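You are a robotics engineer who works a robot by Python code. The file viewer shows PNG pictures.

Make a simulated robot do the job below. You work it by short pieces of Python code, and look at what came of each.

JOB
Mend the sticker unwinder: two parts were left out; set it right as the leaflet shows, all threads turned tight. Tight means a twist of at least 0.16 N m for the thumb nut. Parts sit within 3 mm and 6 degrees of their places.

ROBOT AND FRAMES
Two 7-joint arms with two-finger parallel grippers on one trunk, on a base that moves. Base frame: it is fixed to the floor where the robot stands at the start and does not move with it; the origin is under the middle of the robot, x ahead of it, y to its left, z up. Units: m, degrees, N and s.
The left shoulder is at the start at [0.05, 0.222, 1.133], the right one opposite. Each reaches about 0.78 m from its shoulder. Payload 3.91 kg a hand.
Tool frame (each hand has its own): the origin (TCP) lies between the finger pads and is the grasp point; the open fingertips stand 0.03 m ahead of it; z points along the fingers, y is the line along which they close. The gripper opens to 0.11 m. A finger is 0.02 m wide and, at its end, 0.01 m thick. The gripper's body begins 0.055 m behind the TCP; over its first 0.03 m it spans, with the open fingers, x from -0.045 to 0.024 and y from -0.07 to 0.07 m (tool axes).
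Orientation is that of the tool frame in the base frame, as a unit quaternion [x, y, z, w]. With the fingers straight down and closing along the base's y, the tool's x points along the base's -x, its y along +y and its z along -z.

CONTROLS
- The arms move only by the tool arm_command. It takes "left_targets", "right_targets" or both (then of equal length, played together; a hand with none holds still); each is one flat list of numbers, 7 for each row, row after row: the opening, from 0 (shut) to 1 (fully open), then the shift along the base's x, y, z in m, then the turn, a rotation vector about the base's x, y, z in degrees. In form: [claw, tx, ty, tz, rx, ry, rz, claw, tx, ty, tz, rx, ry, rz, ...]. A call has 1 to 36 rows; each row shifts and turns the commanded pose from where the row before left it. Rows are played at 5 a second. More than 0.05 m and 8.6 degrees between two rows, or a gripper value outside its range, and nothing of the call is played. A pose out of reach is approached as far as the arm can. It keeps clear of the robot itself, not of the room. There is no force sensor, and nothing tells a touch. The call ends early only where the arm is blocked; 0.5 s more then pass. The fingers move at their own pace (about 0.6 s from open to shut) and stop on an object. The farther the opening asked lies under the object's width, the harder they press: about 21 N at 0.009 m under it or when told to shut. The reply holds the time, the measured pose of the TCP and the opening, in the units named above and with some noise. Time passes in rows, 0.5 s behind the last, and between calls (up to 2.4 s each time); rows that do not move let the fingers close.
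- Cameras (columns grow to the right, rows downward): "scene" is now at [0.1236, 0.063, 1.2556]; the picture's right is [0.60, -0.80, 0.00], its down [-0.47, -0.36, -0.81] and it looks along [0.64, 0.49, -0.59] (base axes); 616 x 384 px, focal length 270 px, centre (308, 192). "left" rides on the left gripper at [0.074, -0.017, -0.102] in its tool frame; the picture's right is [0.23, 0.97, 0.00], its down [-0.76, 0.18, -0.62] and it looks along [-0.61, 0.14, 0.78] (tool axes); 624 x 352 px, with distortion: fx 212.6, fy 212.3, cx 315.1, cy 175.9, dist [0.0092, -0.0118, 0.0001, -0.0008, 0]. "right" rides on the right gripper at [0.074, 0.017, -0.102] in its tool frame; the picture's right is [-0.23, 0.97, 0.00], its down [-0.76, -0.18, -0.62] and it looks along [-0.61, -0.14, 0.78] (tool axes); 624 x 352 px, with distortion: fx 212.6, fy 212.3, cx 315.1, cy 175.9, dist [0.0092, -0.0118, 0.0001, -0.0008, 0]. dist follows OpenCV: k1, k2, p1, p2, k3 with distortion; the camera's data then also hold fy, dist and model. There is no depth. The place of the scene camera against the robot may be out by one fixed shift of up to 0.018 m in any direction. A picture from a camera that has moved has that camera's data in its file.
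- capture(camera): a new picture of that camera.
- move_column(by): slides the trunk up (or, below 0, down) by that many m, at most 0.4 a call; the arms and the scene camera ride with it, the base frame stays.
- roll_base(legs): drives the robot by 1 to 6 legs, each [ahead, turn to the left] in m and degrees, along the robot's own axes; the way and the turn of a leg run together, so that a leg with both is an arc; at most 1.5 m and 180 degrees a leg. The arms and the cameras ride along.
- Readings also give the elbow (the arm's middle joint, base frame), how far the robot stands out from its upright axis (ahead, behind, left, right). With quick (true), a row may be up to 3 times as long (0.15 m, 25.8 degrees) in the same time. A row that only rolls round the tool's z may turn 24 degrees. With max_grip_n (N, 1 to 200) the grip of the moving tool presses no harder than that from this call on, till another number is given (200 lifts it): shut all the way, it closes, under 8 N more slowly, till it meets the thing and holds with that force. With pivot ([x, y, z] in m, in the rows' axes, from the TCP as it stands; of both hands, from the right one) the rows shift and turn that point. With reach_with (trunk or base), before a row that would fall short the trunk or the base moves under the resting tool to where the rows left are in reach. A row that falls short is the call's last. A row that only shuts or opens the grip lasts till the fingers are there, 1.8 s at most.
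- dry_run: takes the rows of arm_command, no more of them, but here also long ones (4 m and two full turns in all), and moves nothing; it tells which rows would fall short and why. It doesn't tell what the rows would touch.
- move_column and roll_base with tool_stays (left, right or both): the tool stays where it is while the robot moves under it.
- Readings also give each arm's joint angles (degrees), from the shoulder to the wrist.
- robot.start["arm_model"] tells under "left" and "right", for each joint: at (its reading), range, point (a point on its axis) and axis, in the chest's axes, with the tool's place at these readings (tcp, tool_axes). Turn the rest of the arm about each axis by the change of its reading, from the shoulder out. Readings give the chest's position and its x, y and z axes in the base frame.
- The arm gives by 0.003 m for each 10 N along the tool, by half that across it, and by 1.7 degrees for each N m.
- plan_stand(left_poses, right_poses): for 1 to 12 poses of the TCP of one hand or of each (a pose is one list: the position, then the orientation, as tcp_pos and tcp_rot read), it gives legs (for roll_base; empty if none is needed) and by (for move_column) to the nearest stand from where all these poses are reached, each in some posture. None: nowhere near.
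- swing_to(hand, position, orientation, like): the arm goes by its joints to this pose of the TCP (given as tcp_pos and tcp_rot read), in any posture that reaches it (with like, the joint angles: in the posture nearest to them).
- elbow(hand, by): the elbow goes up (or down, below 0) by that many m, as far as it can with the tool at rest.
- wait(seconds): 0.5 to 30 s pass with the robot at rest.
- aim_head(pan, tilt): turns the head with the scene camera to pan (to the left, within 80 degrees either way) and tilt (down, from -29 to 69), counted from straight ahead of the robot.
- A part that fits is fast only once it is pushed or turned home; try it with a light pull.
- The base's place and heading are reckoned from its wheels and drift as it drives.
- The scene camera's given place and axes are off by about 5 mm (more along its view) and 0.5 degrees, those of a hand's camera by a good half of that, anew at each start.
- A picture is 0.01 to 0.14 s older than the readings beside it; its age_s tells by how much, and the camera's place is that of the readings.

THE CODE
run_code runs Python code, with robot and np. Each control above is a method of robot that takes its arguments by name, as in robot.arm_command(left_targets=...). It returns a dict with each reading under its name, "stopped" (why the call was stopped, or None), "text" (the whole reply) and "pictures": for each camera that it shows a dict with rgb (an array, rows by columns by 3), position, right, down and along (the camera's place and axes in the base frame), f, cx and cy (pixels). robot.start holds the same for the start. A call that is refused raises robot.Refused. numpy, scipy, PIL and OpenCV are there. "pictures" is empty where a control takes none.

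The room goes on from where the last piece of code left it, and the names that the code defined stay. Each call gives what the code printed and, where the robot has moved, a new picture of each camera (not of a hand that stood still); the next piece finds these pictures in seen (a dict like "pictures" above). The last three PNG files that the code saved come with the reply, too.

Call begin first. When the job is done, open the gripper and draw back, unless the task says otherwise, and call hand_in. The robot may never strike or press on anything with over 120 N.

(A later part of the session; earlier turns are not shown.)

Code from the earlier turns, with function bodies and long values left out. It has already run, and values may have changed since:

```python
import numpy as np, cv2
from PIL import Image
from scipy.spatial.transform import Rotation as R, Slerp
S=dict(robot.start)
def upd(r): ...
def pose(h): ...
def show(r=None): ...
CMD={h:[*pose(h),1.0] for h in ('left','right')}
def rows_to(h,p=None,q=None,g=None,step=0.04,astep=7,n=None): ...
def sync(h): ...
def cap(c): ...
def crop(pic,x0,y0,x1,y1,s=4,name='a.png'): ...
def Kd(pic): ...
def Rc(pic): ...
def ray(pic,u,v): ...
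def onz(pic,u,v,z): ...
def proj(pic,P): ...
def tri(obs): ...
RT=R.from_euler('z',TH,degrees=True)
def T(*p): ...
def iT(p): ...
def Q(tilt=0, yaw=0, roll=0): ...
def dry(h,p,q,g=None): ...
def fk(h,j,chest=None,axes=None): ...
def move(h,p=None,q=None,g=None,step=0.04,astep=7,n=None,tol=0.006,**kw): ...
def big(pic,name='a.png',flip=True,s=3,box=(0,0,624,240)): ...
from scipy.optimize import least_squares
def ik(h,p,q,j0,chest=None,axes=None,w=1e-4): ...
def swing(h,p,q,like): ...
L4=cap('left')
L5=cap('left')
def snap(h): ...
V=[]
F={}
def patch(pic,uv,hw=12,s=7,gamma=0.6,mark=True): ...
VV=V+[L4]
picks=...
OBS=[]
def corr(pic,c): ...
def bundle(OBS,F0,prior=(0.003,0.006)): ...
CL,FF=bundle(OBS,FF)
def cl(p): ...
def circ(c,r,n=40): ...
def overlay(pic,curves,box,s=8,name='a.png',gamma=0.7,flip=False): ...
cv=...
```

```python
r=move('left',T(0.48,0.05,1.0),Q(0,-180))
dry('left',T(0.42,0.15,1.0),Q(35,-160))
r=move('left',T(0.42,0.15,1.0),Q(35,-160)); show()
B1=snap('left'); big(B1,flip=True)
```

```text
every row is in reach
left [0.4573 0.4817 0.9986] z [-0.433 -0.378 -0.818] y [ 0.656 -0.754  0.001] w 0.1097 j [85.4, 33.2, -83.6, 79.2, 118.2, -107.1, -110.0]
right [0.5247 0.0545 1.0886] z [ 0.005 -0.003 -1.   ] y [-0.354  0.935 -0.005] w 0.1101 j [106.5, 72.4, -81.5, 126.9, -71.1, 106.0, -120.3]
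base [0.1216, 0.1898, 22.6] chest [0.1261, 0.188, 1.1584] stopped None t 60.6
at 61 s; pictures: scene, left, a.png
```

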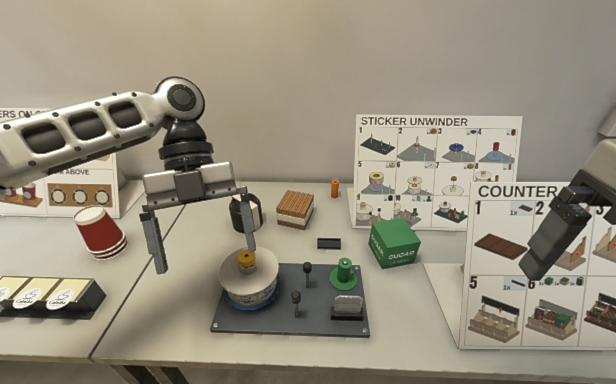

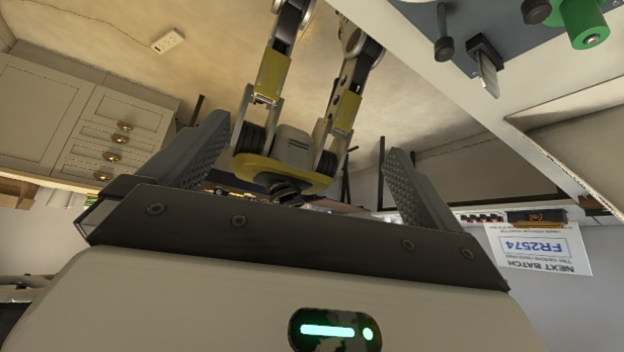

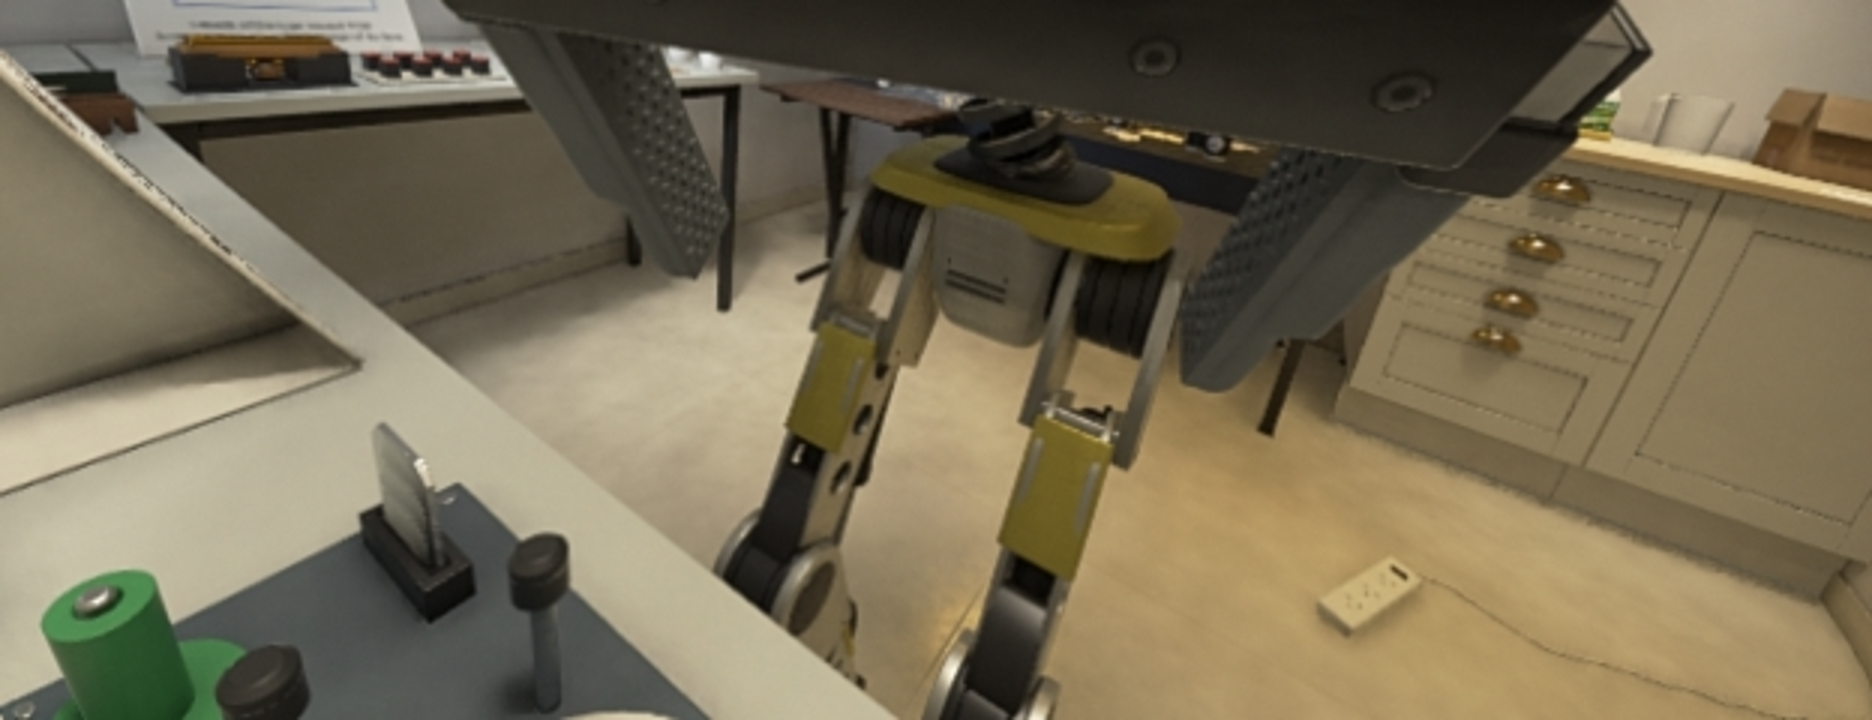

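```python
def meas(h,n=3):
    ps=[];qs=[]
    for i in range(n):
        upd(robot.wait(seconds=0.5)); p,q=pose(h); ps.append(p); qs.append(q.as_quat())
    return np.mean(ps,0),R.from_quat(qs).mean(),np.std(ps,0)
def fine(h,p=None,q=None,it=2,verbose=True):
    p=CMD[h][0] if p is None else np.array(p); q=CMD[h][1] if q is None else q
    for i in range(it+1):
        pm,qm,sd=meas(h); e=p-pm; er=(q*qm.inv()).as_rotvec(degrees=True)
        if (np.linalg.norm(e)<0.0004 and np.linalg.norm(er)<0.25) or i==it: break
        assert np.linalg.norm(e)<0.02
        upd(robot.arm_command(**{h+'_targets':[float(x) for x in [CMD[h][2],*e,*er]]}))
    CMD[h][0]=p; CMD[h][1]=q
    if verbose: print('fine err mm',np.round(RT.inv().apply(-e)*1000,2),'deg',np.round(er,2),'sd',np.round(sd*1000,2))
top=onz(cl(L5),454.5,45.1,0.7735); o,d=ray(cl(L5),455.5,34.5); s=np.dot((top-o)[:2],d[:2])/np.dot(d[:2],d[:2]); print('corner',iT(top),iT(o+s*d))
r=move('left',T(0.44,0.08,1.0),Q(0,-150))
r=move('left',T(0.436,0.031,0.97),Q(0,0),g=0.36)
c1=iT(FF['C1']); c2=iT(FF['C2'])
r=move('left',T(c1[0],c1[1],0.895),Q(0,0),step=0.02); fine('left'); show()
A1=snap('left')
def toolpts(pic,pts): return pic['tcp']+pic['q'].apply(np.array(pts,float))
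overlay(cl(A1),[circ(FF['C1'],0.006),circ(FF['C2'],0.006),toolpts(A1,[[0,0,0.03],[0,0,0.048]]),toolpts(A1,[[0.01,0.0198,0],[0.01,0.0198,0.03],[-0.01,0.0198,0.03]]),toolpts(A1,[[0.01,-0.0198,0],[0.01,-0.0198,0.03],[-0.01,-0.0198,0.03]])],(230,60,400,210),s=6);
```

```text
corner [0.4068 0.19   0.7735] [0.407  0.1897 0.7636]
fine err mm [ 1.3   1.28 -1.9 ] deg [0.3  0.29 0.02] sd [0.   0.05 0.  ]
left [0.5183 0.3763 0.8931] z [ 0.005 -0.005 -1.   ] y [-0.358  0.934 -0.007] w 0.0392 j [84.2, 17.0, -96.6, 90.6, 84.3, -81.4, 72.6]
right [0.5249 0.0546 1.0884] z [-0.004 -0.003 -1.   ] y [-0.352  0.936 -0.001] w 0.1101 j [108.8, 72.3, -84.2, 126.6, -70.7, 105.5, -120.6]
base [0.1215, 0.1897, 22.6] chest [0.1245, 0.1883, 1.1591] stopped None t 74.5
at 75 s; pictures: scene, left, a.png
```

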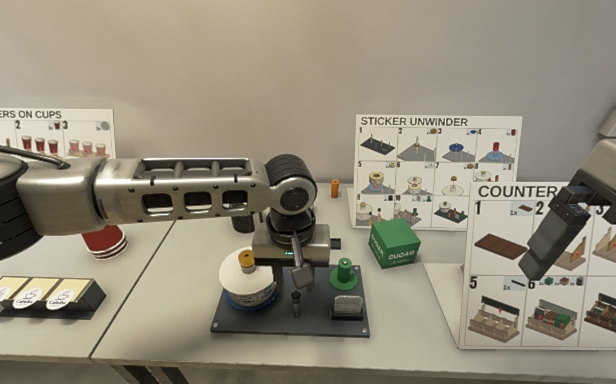

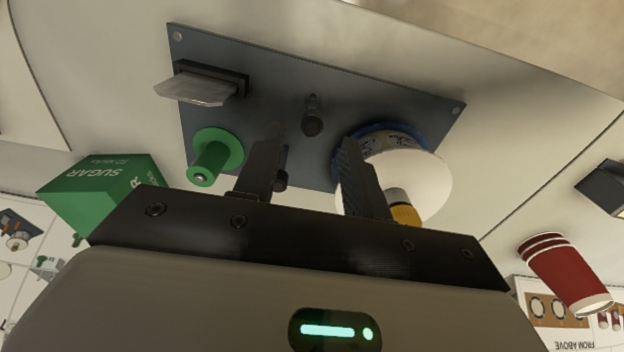

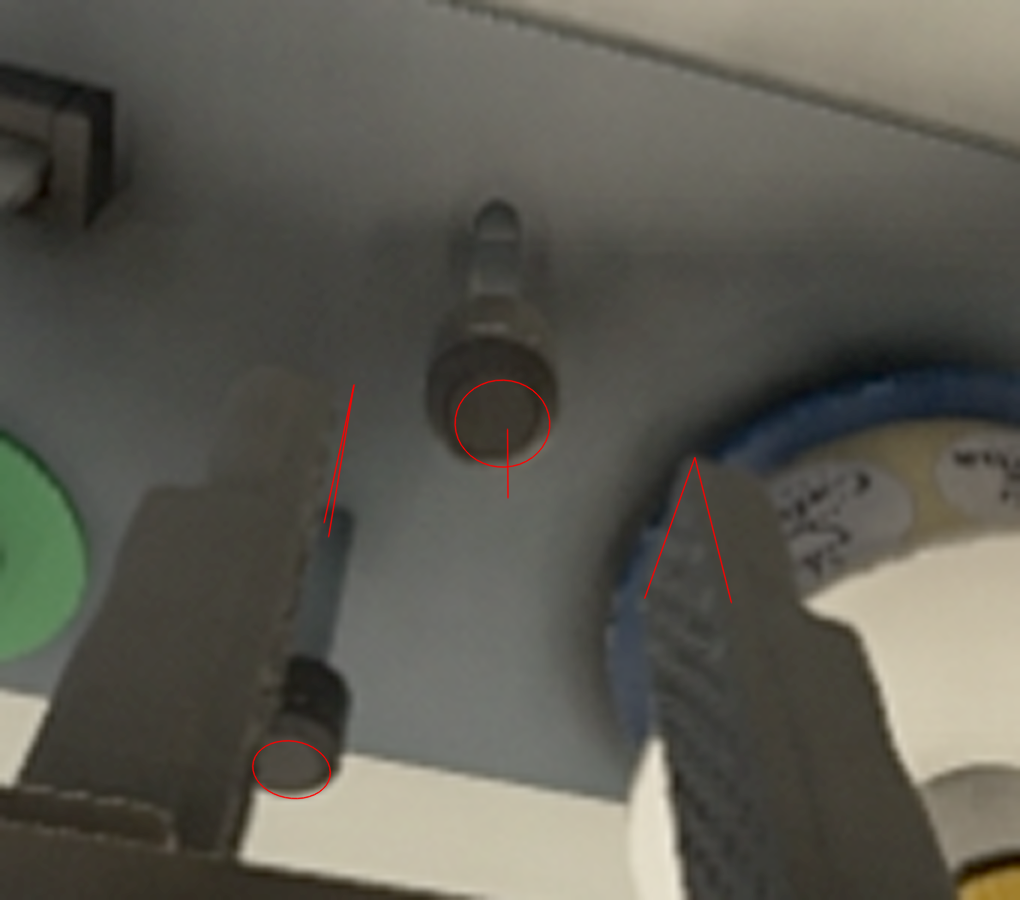

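```python
r=robot.capture(camera='left'); print(r.keys())
def tp(h='left'): return np.round(iT(pose(h)[0])*1000,1)
def rel(h,d,rv=(0,0,0),g=None,rep=1,**kw):
    if g is not None: CMD[h][2]=g
    d=RT.apply(np.array(d,float)); rv=RT.apply(np.array(rv,float))
    r=upd(robot.arm_command(**{h+'_targets':[float(x) for x in [CMD[h][2],*d,*rv]]*rep},**kw))
    CMD[h][0]=CMD[h][0]+d*rep; CMD[h][1]=R.from_rotvec(rv*rep,degrees=True)*CMD[h][1]
    if r['stopped']: print('STOPPED',r['stopped'])
    return r
print(tp())
for d in [(0,0,0),(0,0,0),(0,0,0.001),(0,0,0.001),(0,0,0.001),(-0.001,0,0),(-0.001,0,0),(0,-0.001,0),(0,-0.001,0),(0,0.001,0),(0,0.001,0)]:
    rel('left',d); a=tp(); upd(robot.wait(seconds=1)); print(d,a,tp(),iT(S['chest position']))
```

```text
dict_keys(['stopped', 'text', 'taken', 'pictures'])
[437.3  32.  893.1]
(0, 0, 0) [437.3  31.9 893.1] [437.3  31.9 893.1] [ 0.0023 -0.0024  1.1591]
(0, 0, 0) [437.3  31.9 893.1] [437.3  31.9 893.1] [ 0.0023 -0.0024  1.1591]
(0, 0, 0.001) [436.6  31.4 895.7] [436.6  31.6 895.7] [ 0.0023 -0.0024  1.1591]
(0, 0, 0.001) [435.6  30.4 895.3] [435.7  30.5 895.4] [ 0.0023 -0.0024  1.1591]
(0, 0, 0.001) [436.4  30.  897.8] [436.5  30.2 897.8] [ 0.0023 -0.0024  1.1591]
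(-0.001, 0, 0) [436.5  30.2 897.8] [436.5  30.1 897.8] [ 0.0023 -0.0024  1.1591]
(-0.001, 0, 0) [434.8  30.5 898.4] [434.9  30.7 898.1] [ 0.0023 -0.0024  1.1591]
(0, -0.001, 0) [435.7  30.2 898.5] [435.7  30.2 898.5] [ 0.0023 -0.0024  1.1591]
(0, -0.001, 0) [434.4  28.7 898.4] [434.4  28.5 898.4] [ 0.0023 -0.0024  1.1591]
(0, 0.001, 0) [434.8  29.2 898.4] [434.8  29.3 898.4] [ 0.0023 -0.0024  1.1591]
(0, 0.001, 0) [434.8  31.6 898.4] [434.9  31.6 898.4] [ 0.0023 -0.0024  1.1591]
at 91 s; pictures: scene, left
```

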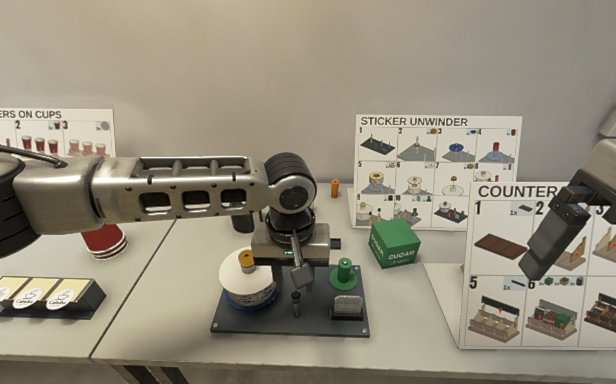

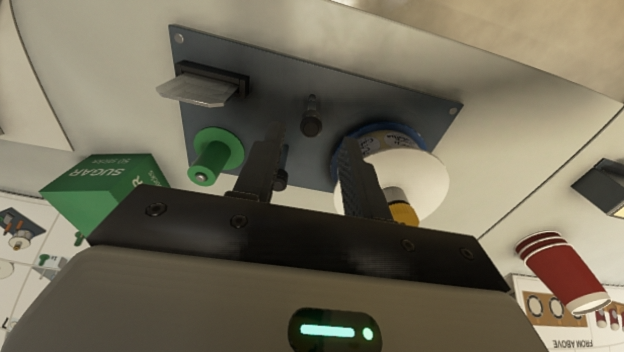

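```python
def snap(h):
    upd(robot.wait(seconds=0.5))
    p=dict(robot.capture(camera=h)['pictures'][h]); p['tcp'],p['q']=pose(h); p['w']=S[h+'_width']; return p
def fine(h,p=None,q=None,it=6,tol=0.0006,zt=0.0012,verbose=True,gain=0.6):
    p=CMD[h][0] if p is None else np.array(p); q=CMD[h][1] if q is None else q
    for i in range(it+1):
        pm,qm,sd=meas(h,1); e=p-pm; er=(q*qm.inv()).as_rotvec(degrees=True)
        if (np.linalg.norm(e[:2])<tol and abs(e[2])<zt and np.linalg.norm(er)<0.5) or i==it: break
        assert np.linalg.norm(e)<0.02
        upd(robot.arm_command(**{h+'_targets':[float(x) for x in [CMD[h][2],*(gain*e),*(gain*er)]]}))
    CMD[h][0]=p; CMD[h][1]=q
    if verbose: print('fine',i,'err mm',np.round(RT.inv().apply(-e)*1000,2),'deg',np.round(er,2))
A2=snap('left')
move('left',T(0.436,0.031,0.96)); move('left',T(0.44,0.28,0.96)); move('left',T(0.44,0.28,0.90))
G=[]
for g in (0,0.15,0.36,0.7):
    rel('left',(0,0,0),g=g); G.append(snap('left')); print(G[-1]['w'],G[-1]['q'].inv().apply(G[-1]['position']-G[-1]['tcp']))
ims=[]
for p in G:
    w=p['w']/2
    ims.append(overlay(cl(p),[toolpts(p,[[0.01,s*w,-0.02],[0.01,s*w,0.03],[-0.01,s*w,0.03]]) for s in (-1,1)],(235,110,395,200),s=5,name=None))
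Image.fromarray(np.vstack([np.hstack(ims[:2]),np.hstack(ims[2:])])).save('a.png')
```

```text
0.0 [ 0.0741 -0.0162 -0.1037]
0.0158 [ 0.0741 -0.0162 -0.1037]
0.04 [ 0.0741 -0.0162 -0.1037]
0.0768 [ 0.0741 -0.0162 -0.1037]
at 100 s; pictures: scene, left, a.png
```

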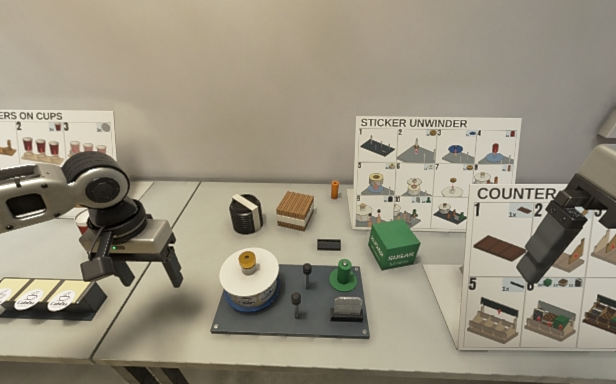

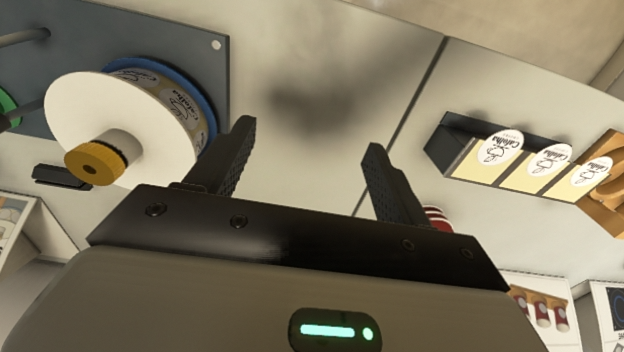

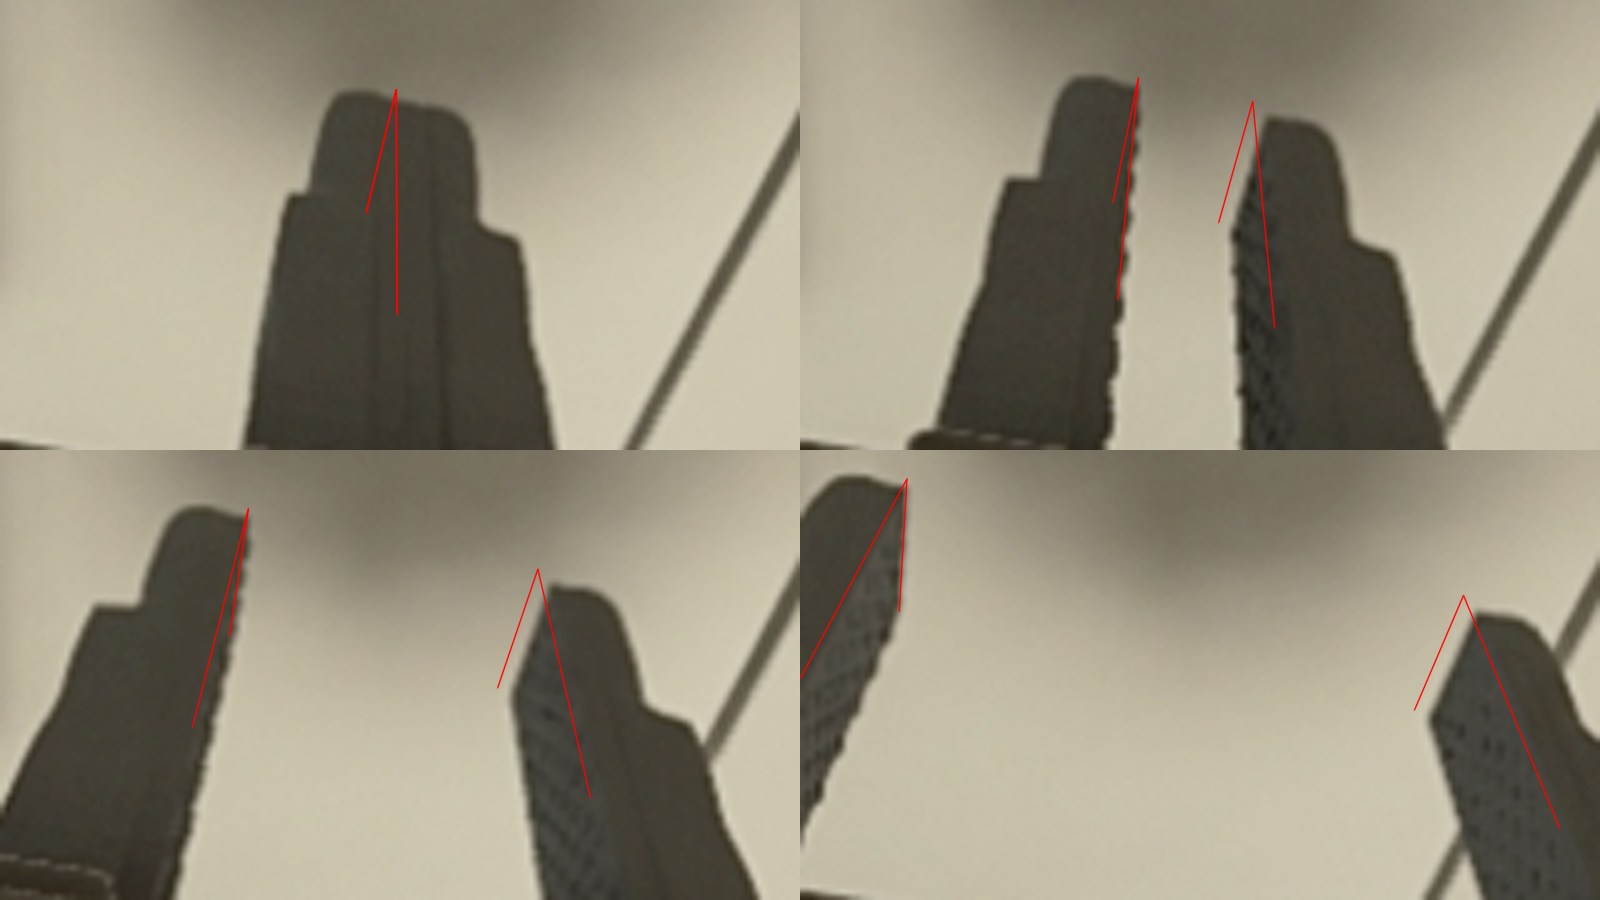

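```python
def relcam(p):
    return p['q'].inv().apply(p['position']-p['tcp']), (p['q'].inv()*R.from_matrix(Rc(p)))
ref=relcam(G[0])[1]
for p in [A1,A2,G[0]]: a,b=relcam(p); print(a,(b*ref.inv()).as_rotvec(degrees=True))
move('left',T(0.44,0.28,0.96),g=0.36); move('left',T(0.436,0.031,0.96)); move('left',T(0.436,0.031,0.92))
rng=np.random.default_rng(0); W=[]
for i in range(12):
    move('left',T(np.array([0.436,0.031,0.92])+rng.uniform(-0.006,0.006,3))); p=snap('left'); W.append(p)
    a,b=relcam(p); print(a,(b*ref.inv()).as_rotvec(degrees=True))
```

```text
[ 0.0747 -0.0192 -0.1035] [ 0.0537  0.1425 -0.2644]
[ 0.0731 -0.0162 -0.1027] [ 0.1761  0.0852 -0.1415]
[ 0.0741 -0.0162 -0.1037] [0. 0. 0.]
[ 0.0742 -0.0166 -0.1017] [ 0.1171  0.0353 -0.1825]
[ 0.0723 -0.0162 -0.103 ] [ 0.0485  0.0846 -0.1809]
[ 0.072  -0.0168 -0.1037] [ 0.1031  0.109  -0.1389]
[ 0.0718 -0.0175 -0.1021] [ 0.1379  0.1106 -0.1987]
[ 0.0741 -0.0168 -0.1027] [ 0.1252  0.0807 -0.1068]
[ 0.0735 -0.0157 -0.1018] [ 0.088   0.0286 -0.1629]
[ 0.0716 -0.0172 -0.1038] [ 0.1006  0.0296 -0.1106]
[ 0.0742 -0.0167 -0.1012] [ 0.1165  0.0144 -0.117 ]
[ 0.074  -0.0175 -0.1021] [ 0.0665  0.0401 -0.0566]
[ 0.0724 -0.0162 -0.1037] [ 0.173   0.0437 -0.1053]
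[ 0.0735 -0.0163 -0.1028] [ 0.0401  0.0526 -0.1398]
[ 0.0736 -0.0166 -0.1036] [ 0.1263  0.1092 -0.1157]
at 116 s; pictures: scene, left
```

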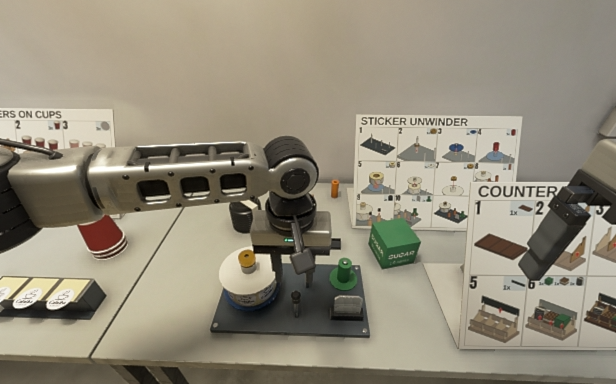

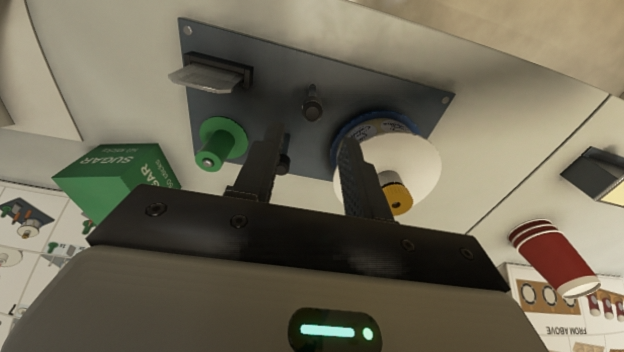

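```python
def track(p0,uv0,p1,uv1,hw=9,sr=6,s=6):
    def pt(p,uv,h):
        M=np.array([[1/s,0,uv[0]-h],[0,1/s,uv[1]-h]])
        return cv2.warpAffine(p['rgb'].astype(np.float32),M,(2*h*s+1,2*h*s+1),flags=cv2.INTER_CUBIC|cv2.WARP_INVERSE_MAP)
    m=cv2.matchTemplate(pt(p1,uv1,hw+sr),pt(p0,uv0,hw),cv2.TM_CCOEFF_NORMED)
    _,mx,_,loc=cv2.minMaxLoc(m); return np.array(uv1)+np.array(loc)/s-sr,mx
am=np.mean([relcam(p)[0] for p in W],0); bm=R.from_quat([relcam(p)[1].as_quat() for p in W]).mean(); print(am)
def viatcp(p):
    o=dict(p); o['position']=p['tcp']+p['q'].apply(am); o['right'],o['down'],o['along']=(p['q']*bm).as_matrix().T; return o
for nm,fn in (('cam',cl),('tcp',lambda p:cl(viatcp(p)))):
    E=[]
    for p in W:
        e=[]
        for k in ('FR','FL','SP','C1'):
            u0=proj(fn(W[0]),FF[k])[0]; u1=proj(fn(p),FF[k])[0]; t,m=track(W[0],u0,p,u1); e+=list(t-u1)
        E.append(e)
    print(nm,np.std(E,0))
```

```text
[ 0.0731 -0.0167 -0.1027]
cam [0.7151 0.8301 0.4348 0.4564 0.5219 0.5067 0.5092 0.7581]
tcp [0.4922 0.8412 0.5377 0.6609 0.4416 0.6683 0.6706 0.8412]
at 116 s; pictures: none, as the robot has not moved
```

```python
rng=np.random.default_rng(0); cm=[T(np.array([0.436,0.031,0.92])+rng.uniform(-0.006,0.006,3)) for i in range(12)]
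off=np.mean([p['tcp']-c for p,c in zip(W,cm)],0); qm=R.from_quat([p['q'].as_quat() for p in W]).mean(); print(RT.inv().apply(off),(qm*Q(0).inv()).as_rotvec(degrees=True))
def viacmd(p):
    i=[id(w) for w in W].index(id(p)); o=dict(p); o['tcp']=cm[i]+off; o['q']=qm; return viatcp(o)
def viaavg(p):
    o=viatcp(p); o['position']=(o['position']+p['position'])/2; return o
for nm,fn in (('cmd',lambda p:cl(viacmd(p))),('avg',lambda p:cl(viaavg(p)))):
    E=[]
    for p in W:
        e=[]
        for k in ('FR','FL','SP','C1'):
            u0=proj(fn(W[0]),FF[k])[0]; u1=proj(fn(p),FF[k])[0]; t,m=track(W[0],u0,p,u1); e+=list(t-u1)
        E.append(e)
    print(nm,np.std(E,0))
print(np.round(np.array([RT.inv().apply(p['tcp']-c) for p,c in zip(W,cm)])*1000,1))
```

```text
[ 0.0001 -0.0005  0.0003] [ 0.1336 -0.0918  0.0351]
cmd [0.6419 0.8924 0.2873 0.5542 0.5263 0.4907 0.4785 0.7621]
avg [0.5113 0.5813 0.424  0.3778 0.3557 0.3224 0.4907 0.4714]
[[ 1.2  0.4  0. ]
 [-0.7 -0.4  0.1]
 [-0.7 -0.8  0.1]
 [-1.   0.5  1.2]
 [-1.1 -0.5  1.2]
 [ 0.4 -1.3  0.2]
 [-0.8 -1.5 -0.9]
 [ 0.7 -0.6  1.1]
 [ 0.9 -0.   0.8]
 [-0.1 -0.4 -0.5]
 [ 0.7 -0.4 -0. ]
 [ 1.5 -0.4 -0.2]]
at 116 s; pictures: none, as the robot has not moved
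```

```python
ALL=W+[A1,A2,G[0]]+V
am=np.mean([relcam(p)[0] for p in ALL],0); bm=R.from_quat([relcam(p)[1].as_quat() for p in ALL]).mean(); print(am)
def toolcam(p):
    o=dict(p); o['tcp']=np.zeros(3); o['q']=R.identity(); return cl(viatcp(o))
tc=toolcam(G[0])
# picked near corners of the pads (montage px)
pk=[(1,-1,1138-800,90),(1,1,1268-800,117),(2,-1,249,520-450),(2,1,552,585-450),(3,-1,906-800,489-450),(3,1,1478-800,612-450)]
for gi,s,x,y in pk:
    uv=(235+(x+0.5)/5-0.5,110+(y+0.5)/5-0.5); print(G[gi]['w']/2*s,onz(tc,*uv,0.03))
for gi,s,x,y in [(1,1,1232-800,232),(2,1,511,695-450),(3,1,1429-800,718-450)]:
    uv=(235+(x+0.5)/5-0.5,110+(y+0.5)/5-0.5); print(G[gi]['w']/2*s,onz(tc,*uv,0.03))
```

```text
[ 0.0732 -0.0169 -0.1027]
-0.0079 [ 0.0079 -0.0084  0.03  ]
0.0079 [0.008  0.0097 0.03  ]
-0.02 [ 0.0081 -0.0203  0.03  ]
0.02 [0.0079 0.0217 0.03  ]
-0.0384 [ 0.0082 -0.0389  0.03  ]
0.0384 [0.0079 0.0403 0.03  ]
0.0079 [-0.0112  0.0094  0.03  ]
0.02 [-0.0108  0.0214  0.03  ]
0.0384 [-0.0108  0.04    0.03  ]
at 116 s; pictures: none, as the robot has not moved
```

```python
def best(p):
    o=viatcp(p); o['position']=(o['position']+p['position'])/2; return cl(o)
move('left',T(c1[0],c1[1],0.89),Q(0)); move('left',T(c1[0],c1[1],0.861),step=0.01); p=snap('left'); print(tp())
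im1=overlay(best(p),[circ(FF['C1'],0.006)],(250,90,380,200),s=6,name=None)
r=rel('left',(0,0,0),g=0); p=snap('left'); print(tp(),p['w'])
im2=overlay(best(p),[circ(FF['C1'],0.006)],(250,90,380,200),s=6,name=None)
Image.fromarray(np.hstack([im1,im2])).save('a.png'); P0=p
```

```text
[435.4  31.6 860.7]
[436.2  30.7 861.3] 0.0172
at 119 s; pictures: scene, left, a.png
```

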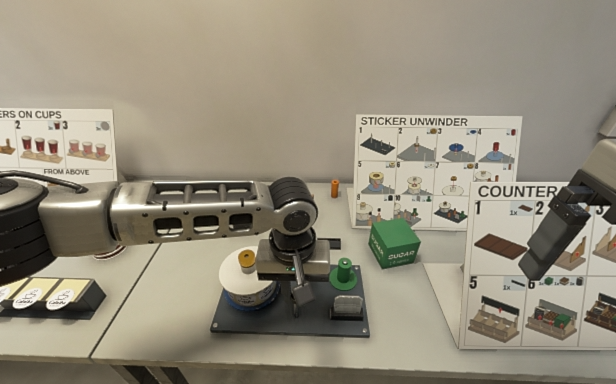

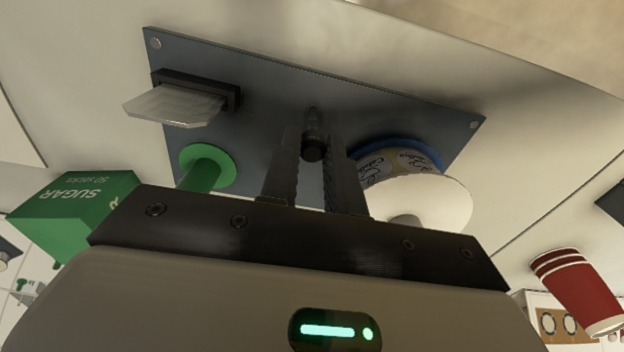

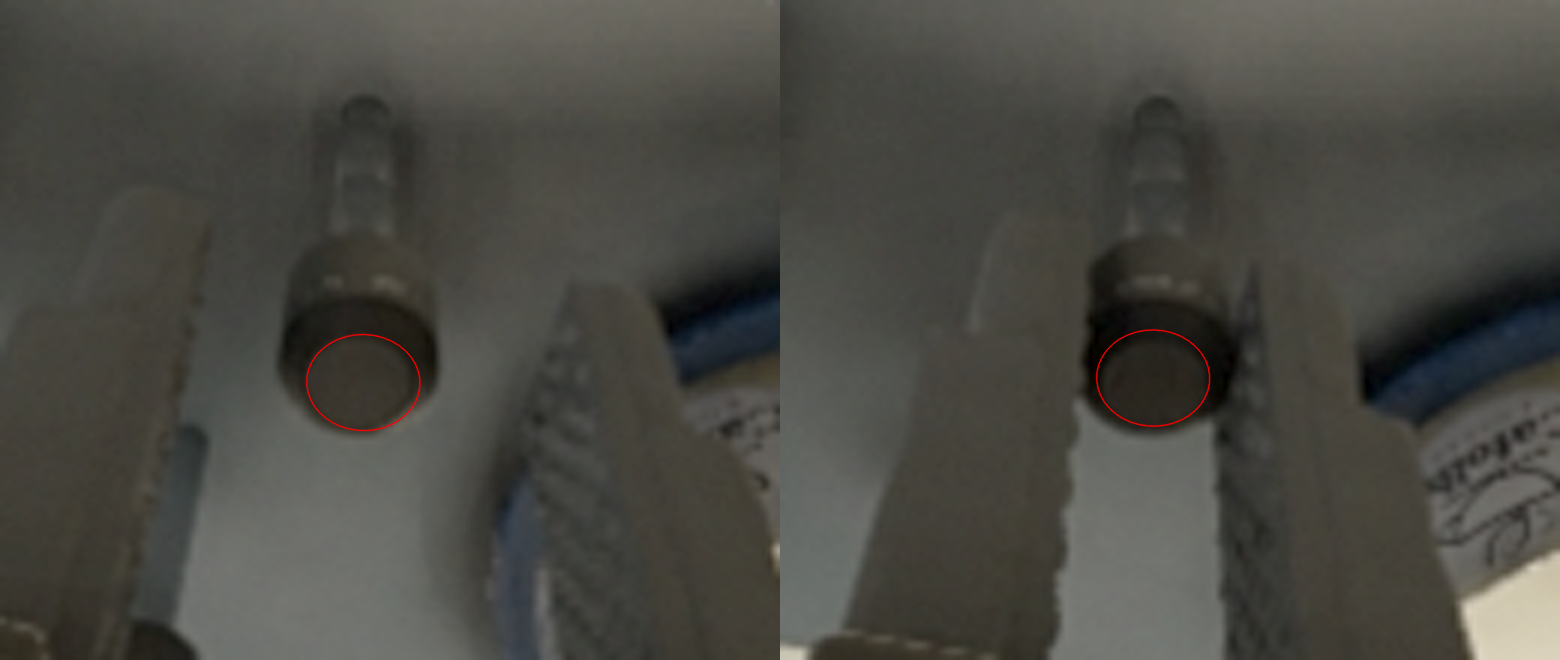

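```python
ims=[]
for i in range(5):
    rel('left',(0,0,0.002)); p=snap('left'); print(np.round(iT(CMD['left'][0])*1000,1),tp(),p['w'])
    ims.append(overlay(best(p),[circ([*FF['C1'][:2],0.7735],0.004)],(285,90,345,180),s=5,name=None,gamma=0.55))
Image.fromarray(np.hstack(ims)).save('a.png')
```

```text
[436.   30.7 863. ] [436.3  30.7 861.3] 0.0172
[436.   30.7 865. ] [436.7  29.8 864.3] 0.0172
[436.   30.7 867. ] [436.7  30.  866.4] 0.0172
[436.   30.7 869. ] [436.8  32.2 869.1] 0.0172
[436.   30.7 871. ] [437.4  29.4 870. ] 0.0172
at 124 s; pictures: scene, left, a.png
```

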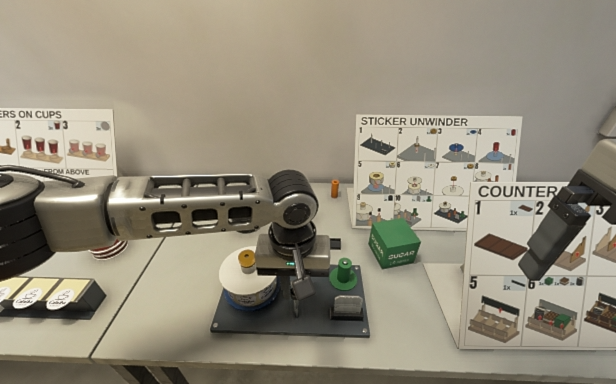

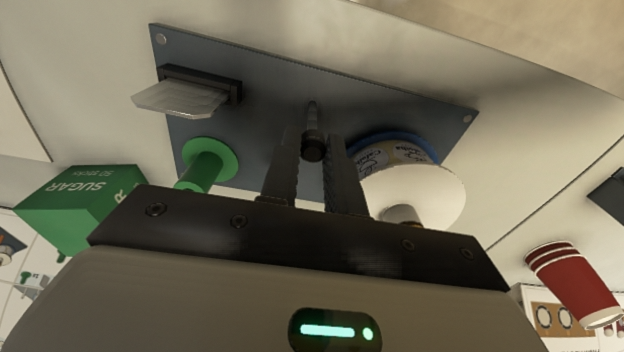

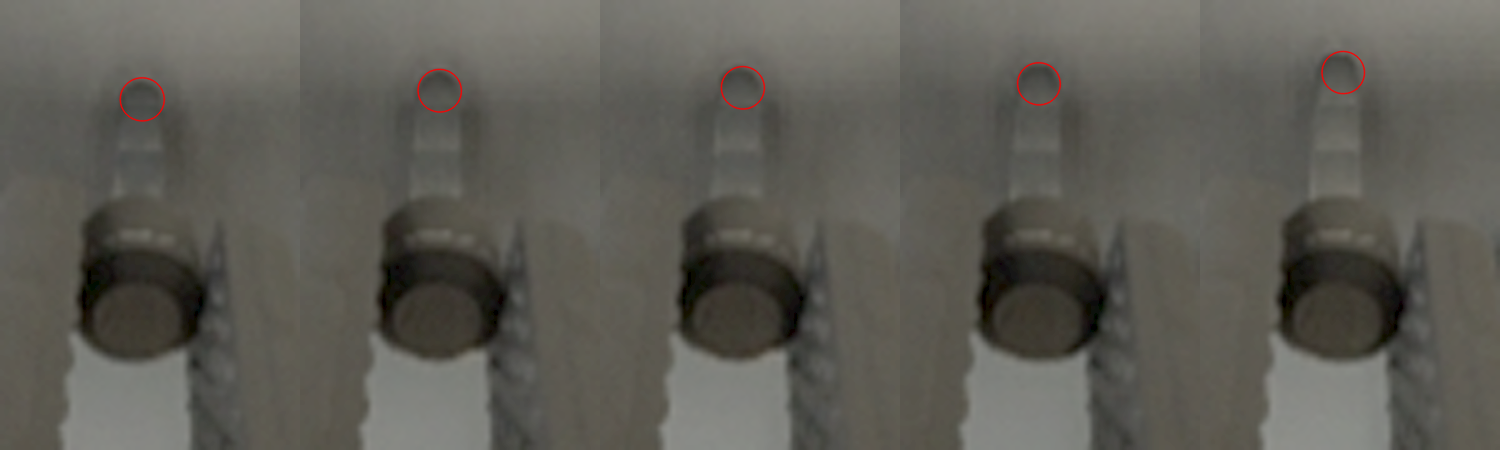

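```python
ims=[];PU=[]
for dz in (0.004,0.004,0.004,0.006,0.010):
    rel('left',(0,0,dz/2),rep=2); p=snap('left'); PU.append(p); print(np.round(iT(CMD['left'][0])*1000,1),tp(),p['w'])
    ims.append(overlay(best(p),[circ([*FF['C1'][:2],0.7735],0.004)],(285,80,345,170),s=5,name=None,gamma=0.55))
Image.fromarray(np.hstack(ims)).save('a.png')
```

```text
[436.   30.7 875. ] [435.4  29.6 874. ] 0.0172
[436.   30.7 879. ] [436.5  30.  878.9] 0.0172
[436.   30.7 883. ] [436.1  30.3 882.4] 0.0172
[436.   30.7 889. ] [437.7  29.3 887.9] 0.0172
[436.   30.7 899. ] [436.1  30.2 898.8] 0.0172
at 130 s; pictures: scene, left, a.png
```

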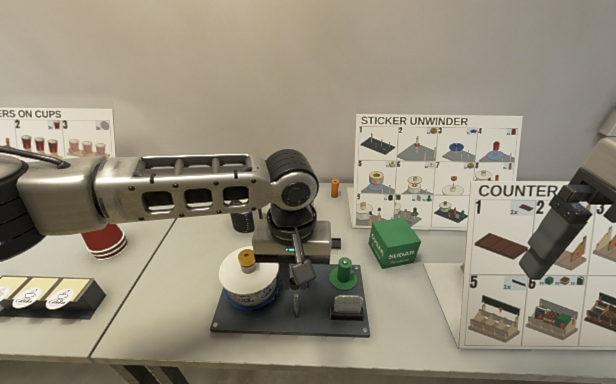

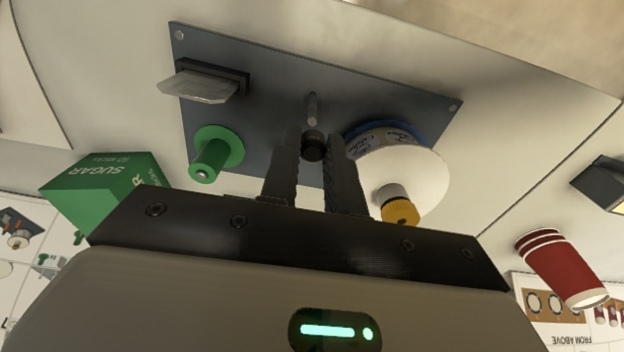

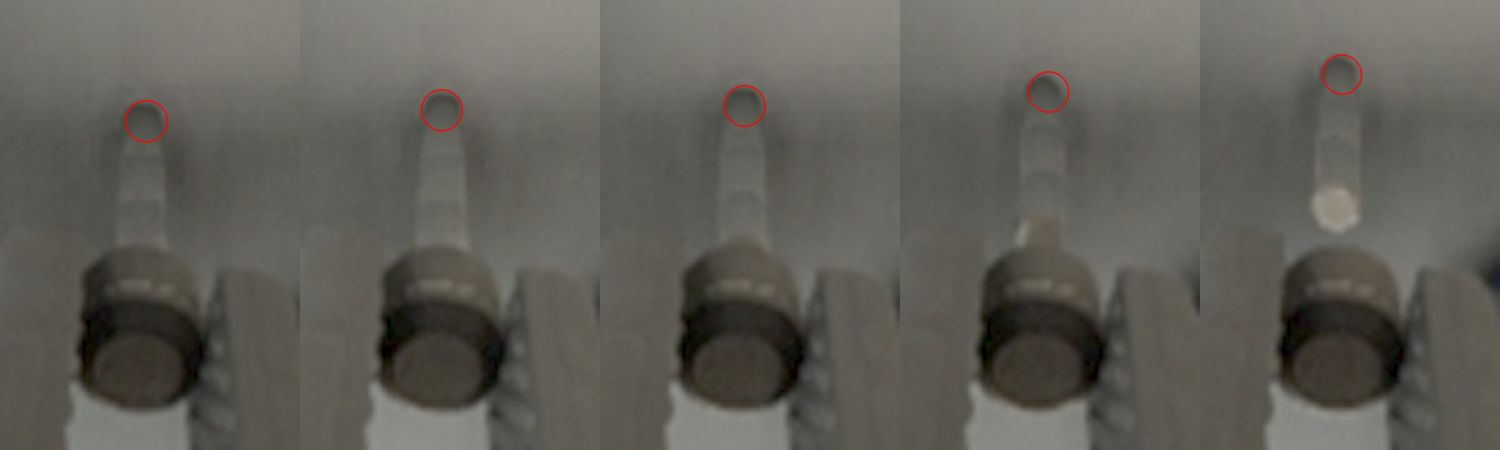

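```python
def zavg(p): return (p['tcp'][2]+(p['position']-p['q'].apply(am))[2])/2
def pavg(p): return iT((p['tcp']+p['position']-p['q'].apply(am))/2)
move('left',T(c1[0],c1[1],0.945)); move('left',T(0.41,0.275,0.945)); move('left',T(0.41,0.275,0.83)); move('left',T(0.41,0.275,0.803),step=0.01)
for i in range(7):
    p=snap('left'); lag=zavg(p)-CMD['left'][0][2]; print(round(CMD['left'][0][2],4),round(zavg(p),4),round(lag*1000,1))
    if lag>0.0015 or CMD['left'][0][2]<0.7925: break
    rel('left',(0,0,-0.002))
overlay(best(p),[],(250,90,380,200),s=6);
```

```text
0.803 0.8032 0.2
0.801 0.8012 0.2
0.799 0.7987 -0.3
0.797 0.7981 1.1
0.795 0.7945 -0.5
0.793 0.7934 0.4
0.791 0.7904 -0.6
at 142 s; pictures: scene, left, a.png
```

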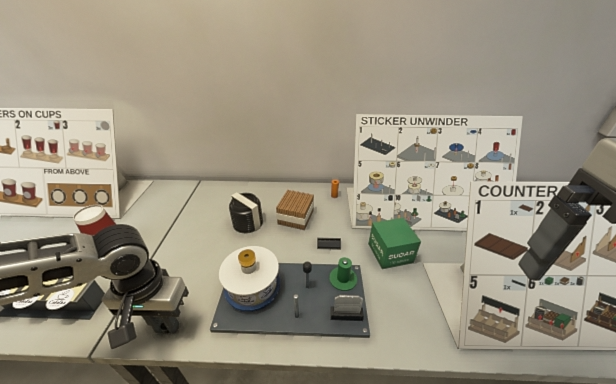

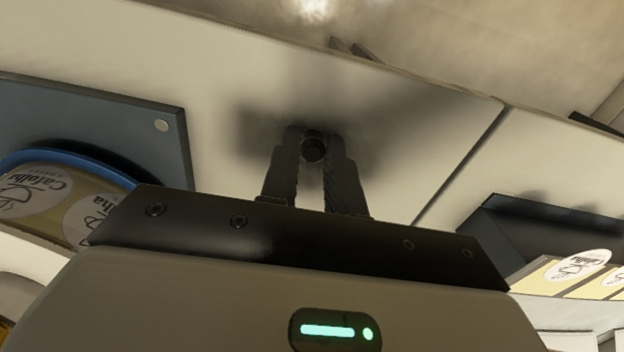

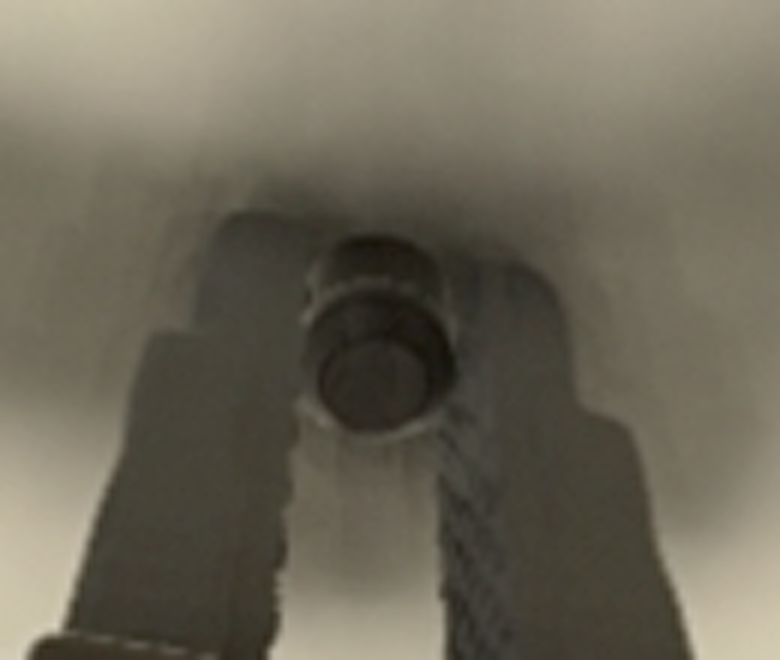

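```python
for i in range(5):
    rel('left',(0,0,-0.0015))
    p=snap('left'); lag=zavg(p)-CMD['left'][0][2]; print(round(CMD['left'][0][2],4),round(zavg(p),4),round(lag*1000,1))
    if lag>0.0015: break
overlay(best(p),[],(250,90,380,200),s=6);
```

```text
0.7895 0.7904 0.9
0.788 0.7904 2.4
at 143 s; pictures: scene, a.png
```

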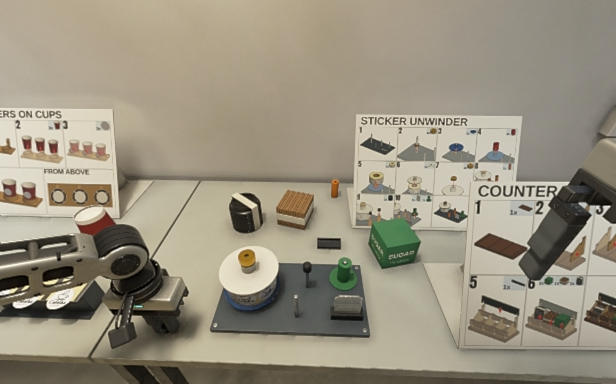

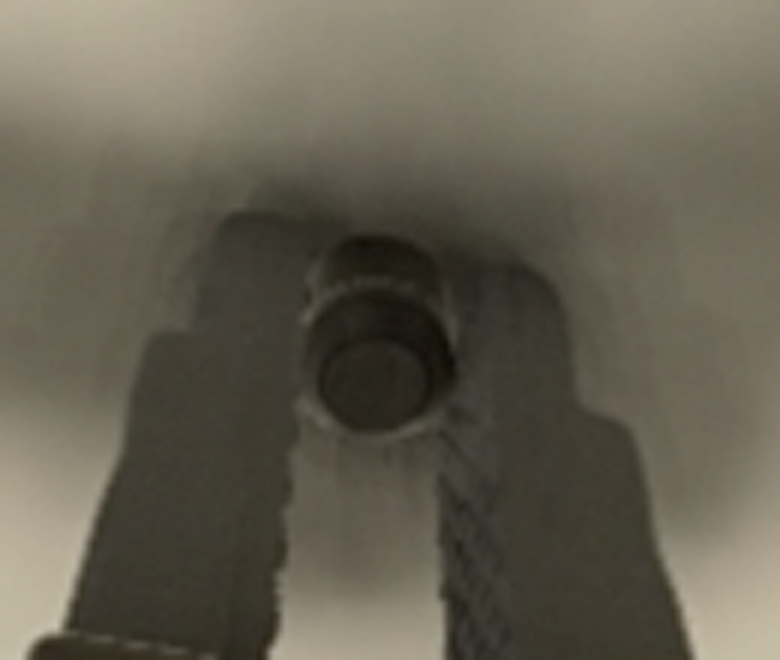

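```python
rel('left',(0,0,0.003)); rel('left',(0,0,0),g=0.33); K1=snap('left')
move('left',T(0.41,0.275,0.83),step=0.015); K1b=snap('left')
move('left',T(0.41,0.275,0.945)); move('left',T(c2[0],c2[1],0.945)); move('left',T(c2[0],c2[1],0.89)); p=snap('left'); print(pavg(p))
im0=overlay(best(K1b),[circ(T(0.41,0.275,0.777),0.006)],(250,70,380,180),s=5,name=None)
im1=overlay(best(p),[circ(FF['C2'],0.006)],(250,70,380,180),s=5,name=None)
move('left',T(c2[0],c2[1],0.861),step=0.01); p=snap('left'); print(pavg(p))
im2=overlay(best(p),[circ(FF['C2'],0.006)],(250,70,380,180),s=5,name=None)
Image.fromarray(np.hstack([im0,im1,im2])).save('a.png')
```

```text
OFF [-0.0003  0.0008  0.0069] 0.18610419020467286 ["left joints allow a turn about the tool's z of: [230.0, -110.0]", 'trunk travel left (down, up): [-0.405, 0.078]']
[0.4997 0.0133 0.8848]
OFF [ 0.0003 -0.0002 -0.007 ] 0.2554307894014948 ["left joints allow a turn about the tool's z of: [230.0, -110.0]", 'trunk travel left (down, up): [-0.405, 0.078]']
[0.5013 0.0115 0.8548]
at 152 s; pictures: scene, left, a.png
```

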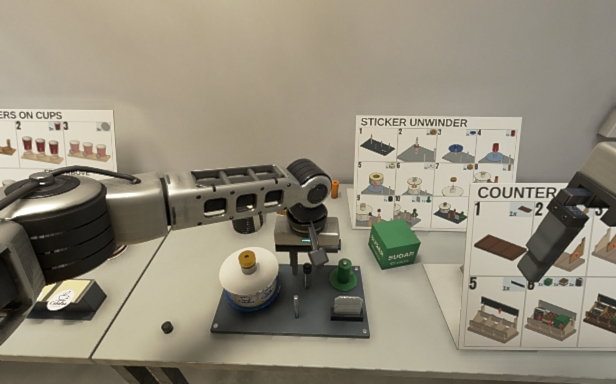

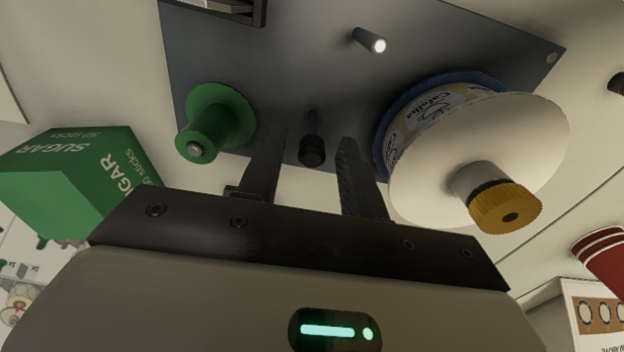

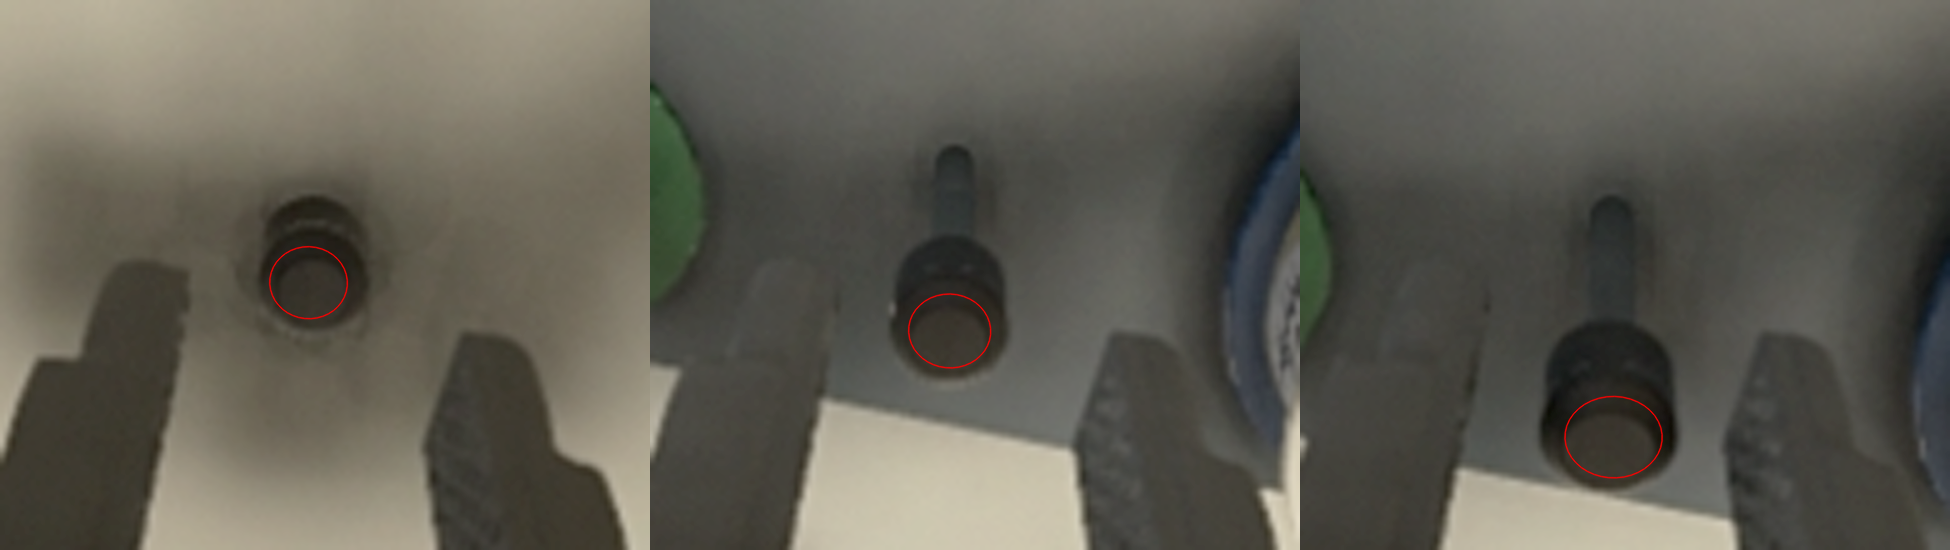

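```python
def move(h,p=None,q=None,g=None,step=0.04,astep=7,n=None,tol=0.004,**kw):
    rows,p,q,g=rows_to(h,p,q,g,step,astep,n)
    for i in range(0,len(rows),36):
        r=upd(robot.arm_command(**{h+'_targets':[float(x) for row in rows[i:i+36] for x in row]},**kw))
        if r['stopped']:
            CMD[h]=[*pose(h),g]; raise RuntimeError('STOPPED '+str(r['stopped']))
        if 'out of reach' in r['text']:
            upd(robot.wait(seconds=1)); CMD[h]=[*pose(h),g]; raise RuntimeError([l for l in r['text'].split('\n') if 'out of reach' in l])
    CMD[h]=[p,q,g]
    for k in range(3):
        pm,qm=pose(h)
        if np.linalg.norm(pm-p)<tol and np.degrees((qm*q.inv()).magnitude())<1.5: break
        upd(robot.wait(seconds=0.7))
    else: print('OFF',RT.inv().apply(pm-p),np.degrees((qm*q.inv()).magnitude()))
    return r
print(iT(CMD['left'][0]))
move('left',T(c2[0]+0.0005,c2[1],0.861),Q(0)); p=snap('left'); print(pavg(p))
rel('left',(0,0,0),g=0); p=snap('left'); print(pavg(p),p['w']); P2=p
ims=[overlay(best(p),[circ([*FF['C2'][:2],0.7735],0.004)],(285,80,345,170),s=5,name=None,gamma=0.55)]
for dz in (0.002,0.002,0.006,0.01,0.018):
    rel('left',(0,0,dz/2),rep=2); p=snap('left'); print(np.round(iT(CMD['left'][0])*1000,1),pavg(p),p['w'])
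    ims.append(overlay(best(p),[circ([*FF['C2'][:2],0.7735],0.004)],(285,80,345,170),s=5,name=None,gamma=0.55))
    if CMD['left'][0][2]-zavg(p)>0.006: break
PU2=p
Image.fromarray(np.hstack(ims)).save('a.png')
```

```text
[0.5013 0.0115 0.854 ]
[0.5012 0.0122 0.8613]
[0.5013 0.0112 0.8623] 0.0172
[501.6  11.8 863. ] [0.5015 0.0111 0.8624] 0.0172
[501.6  11.8 865. ] [0.5021 0.0113 0.8643] 0.0172
[501.6  11.8 871. ] [0.5013 0.0117 0.8697] 0.0172
[501.6  11.8 881. ] [0.5024 0.0115 0.8807] 0.0172
[501.6  11.8 899. ] [0.5027 0.0118 0.8978] 0.0172
at 161 s; pictures: scene, left, a.png
```

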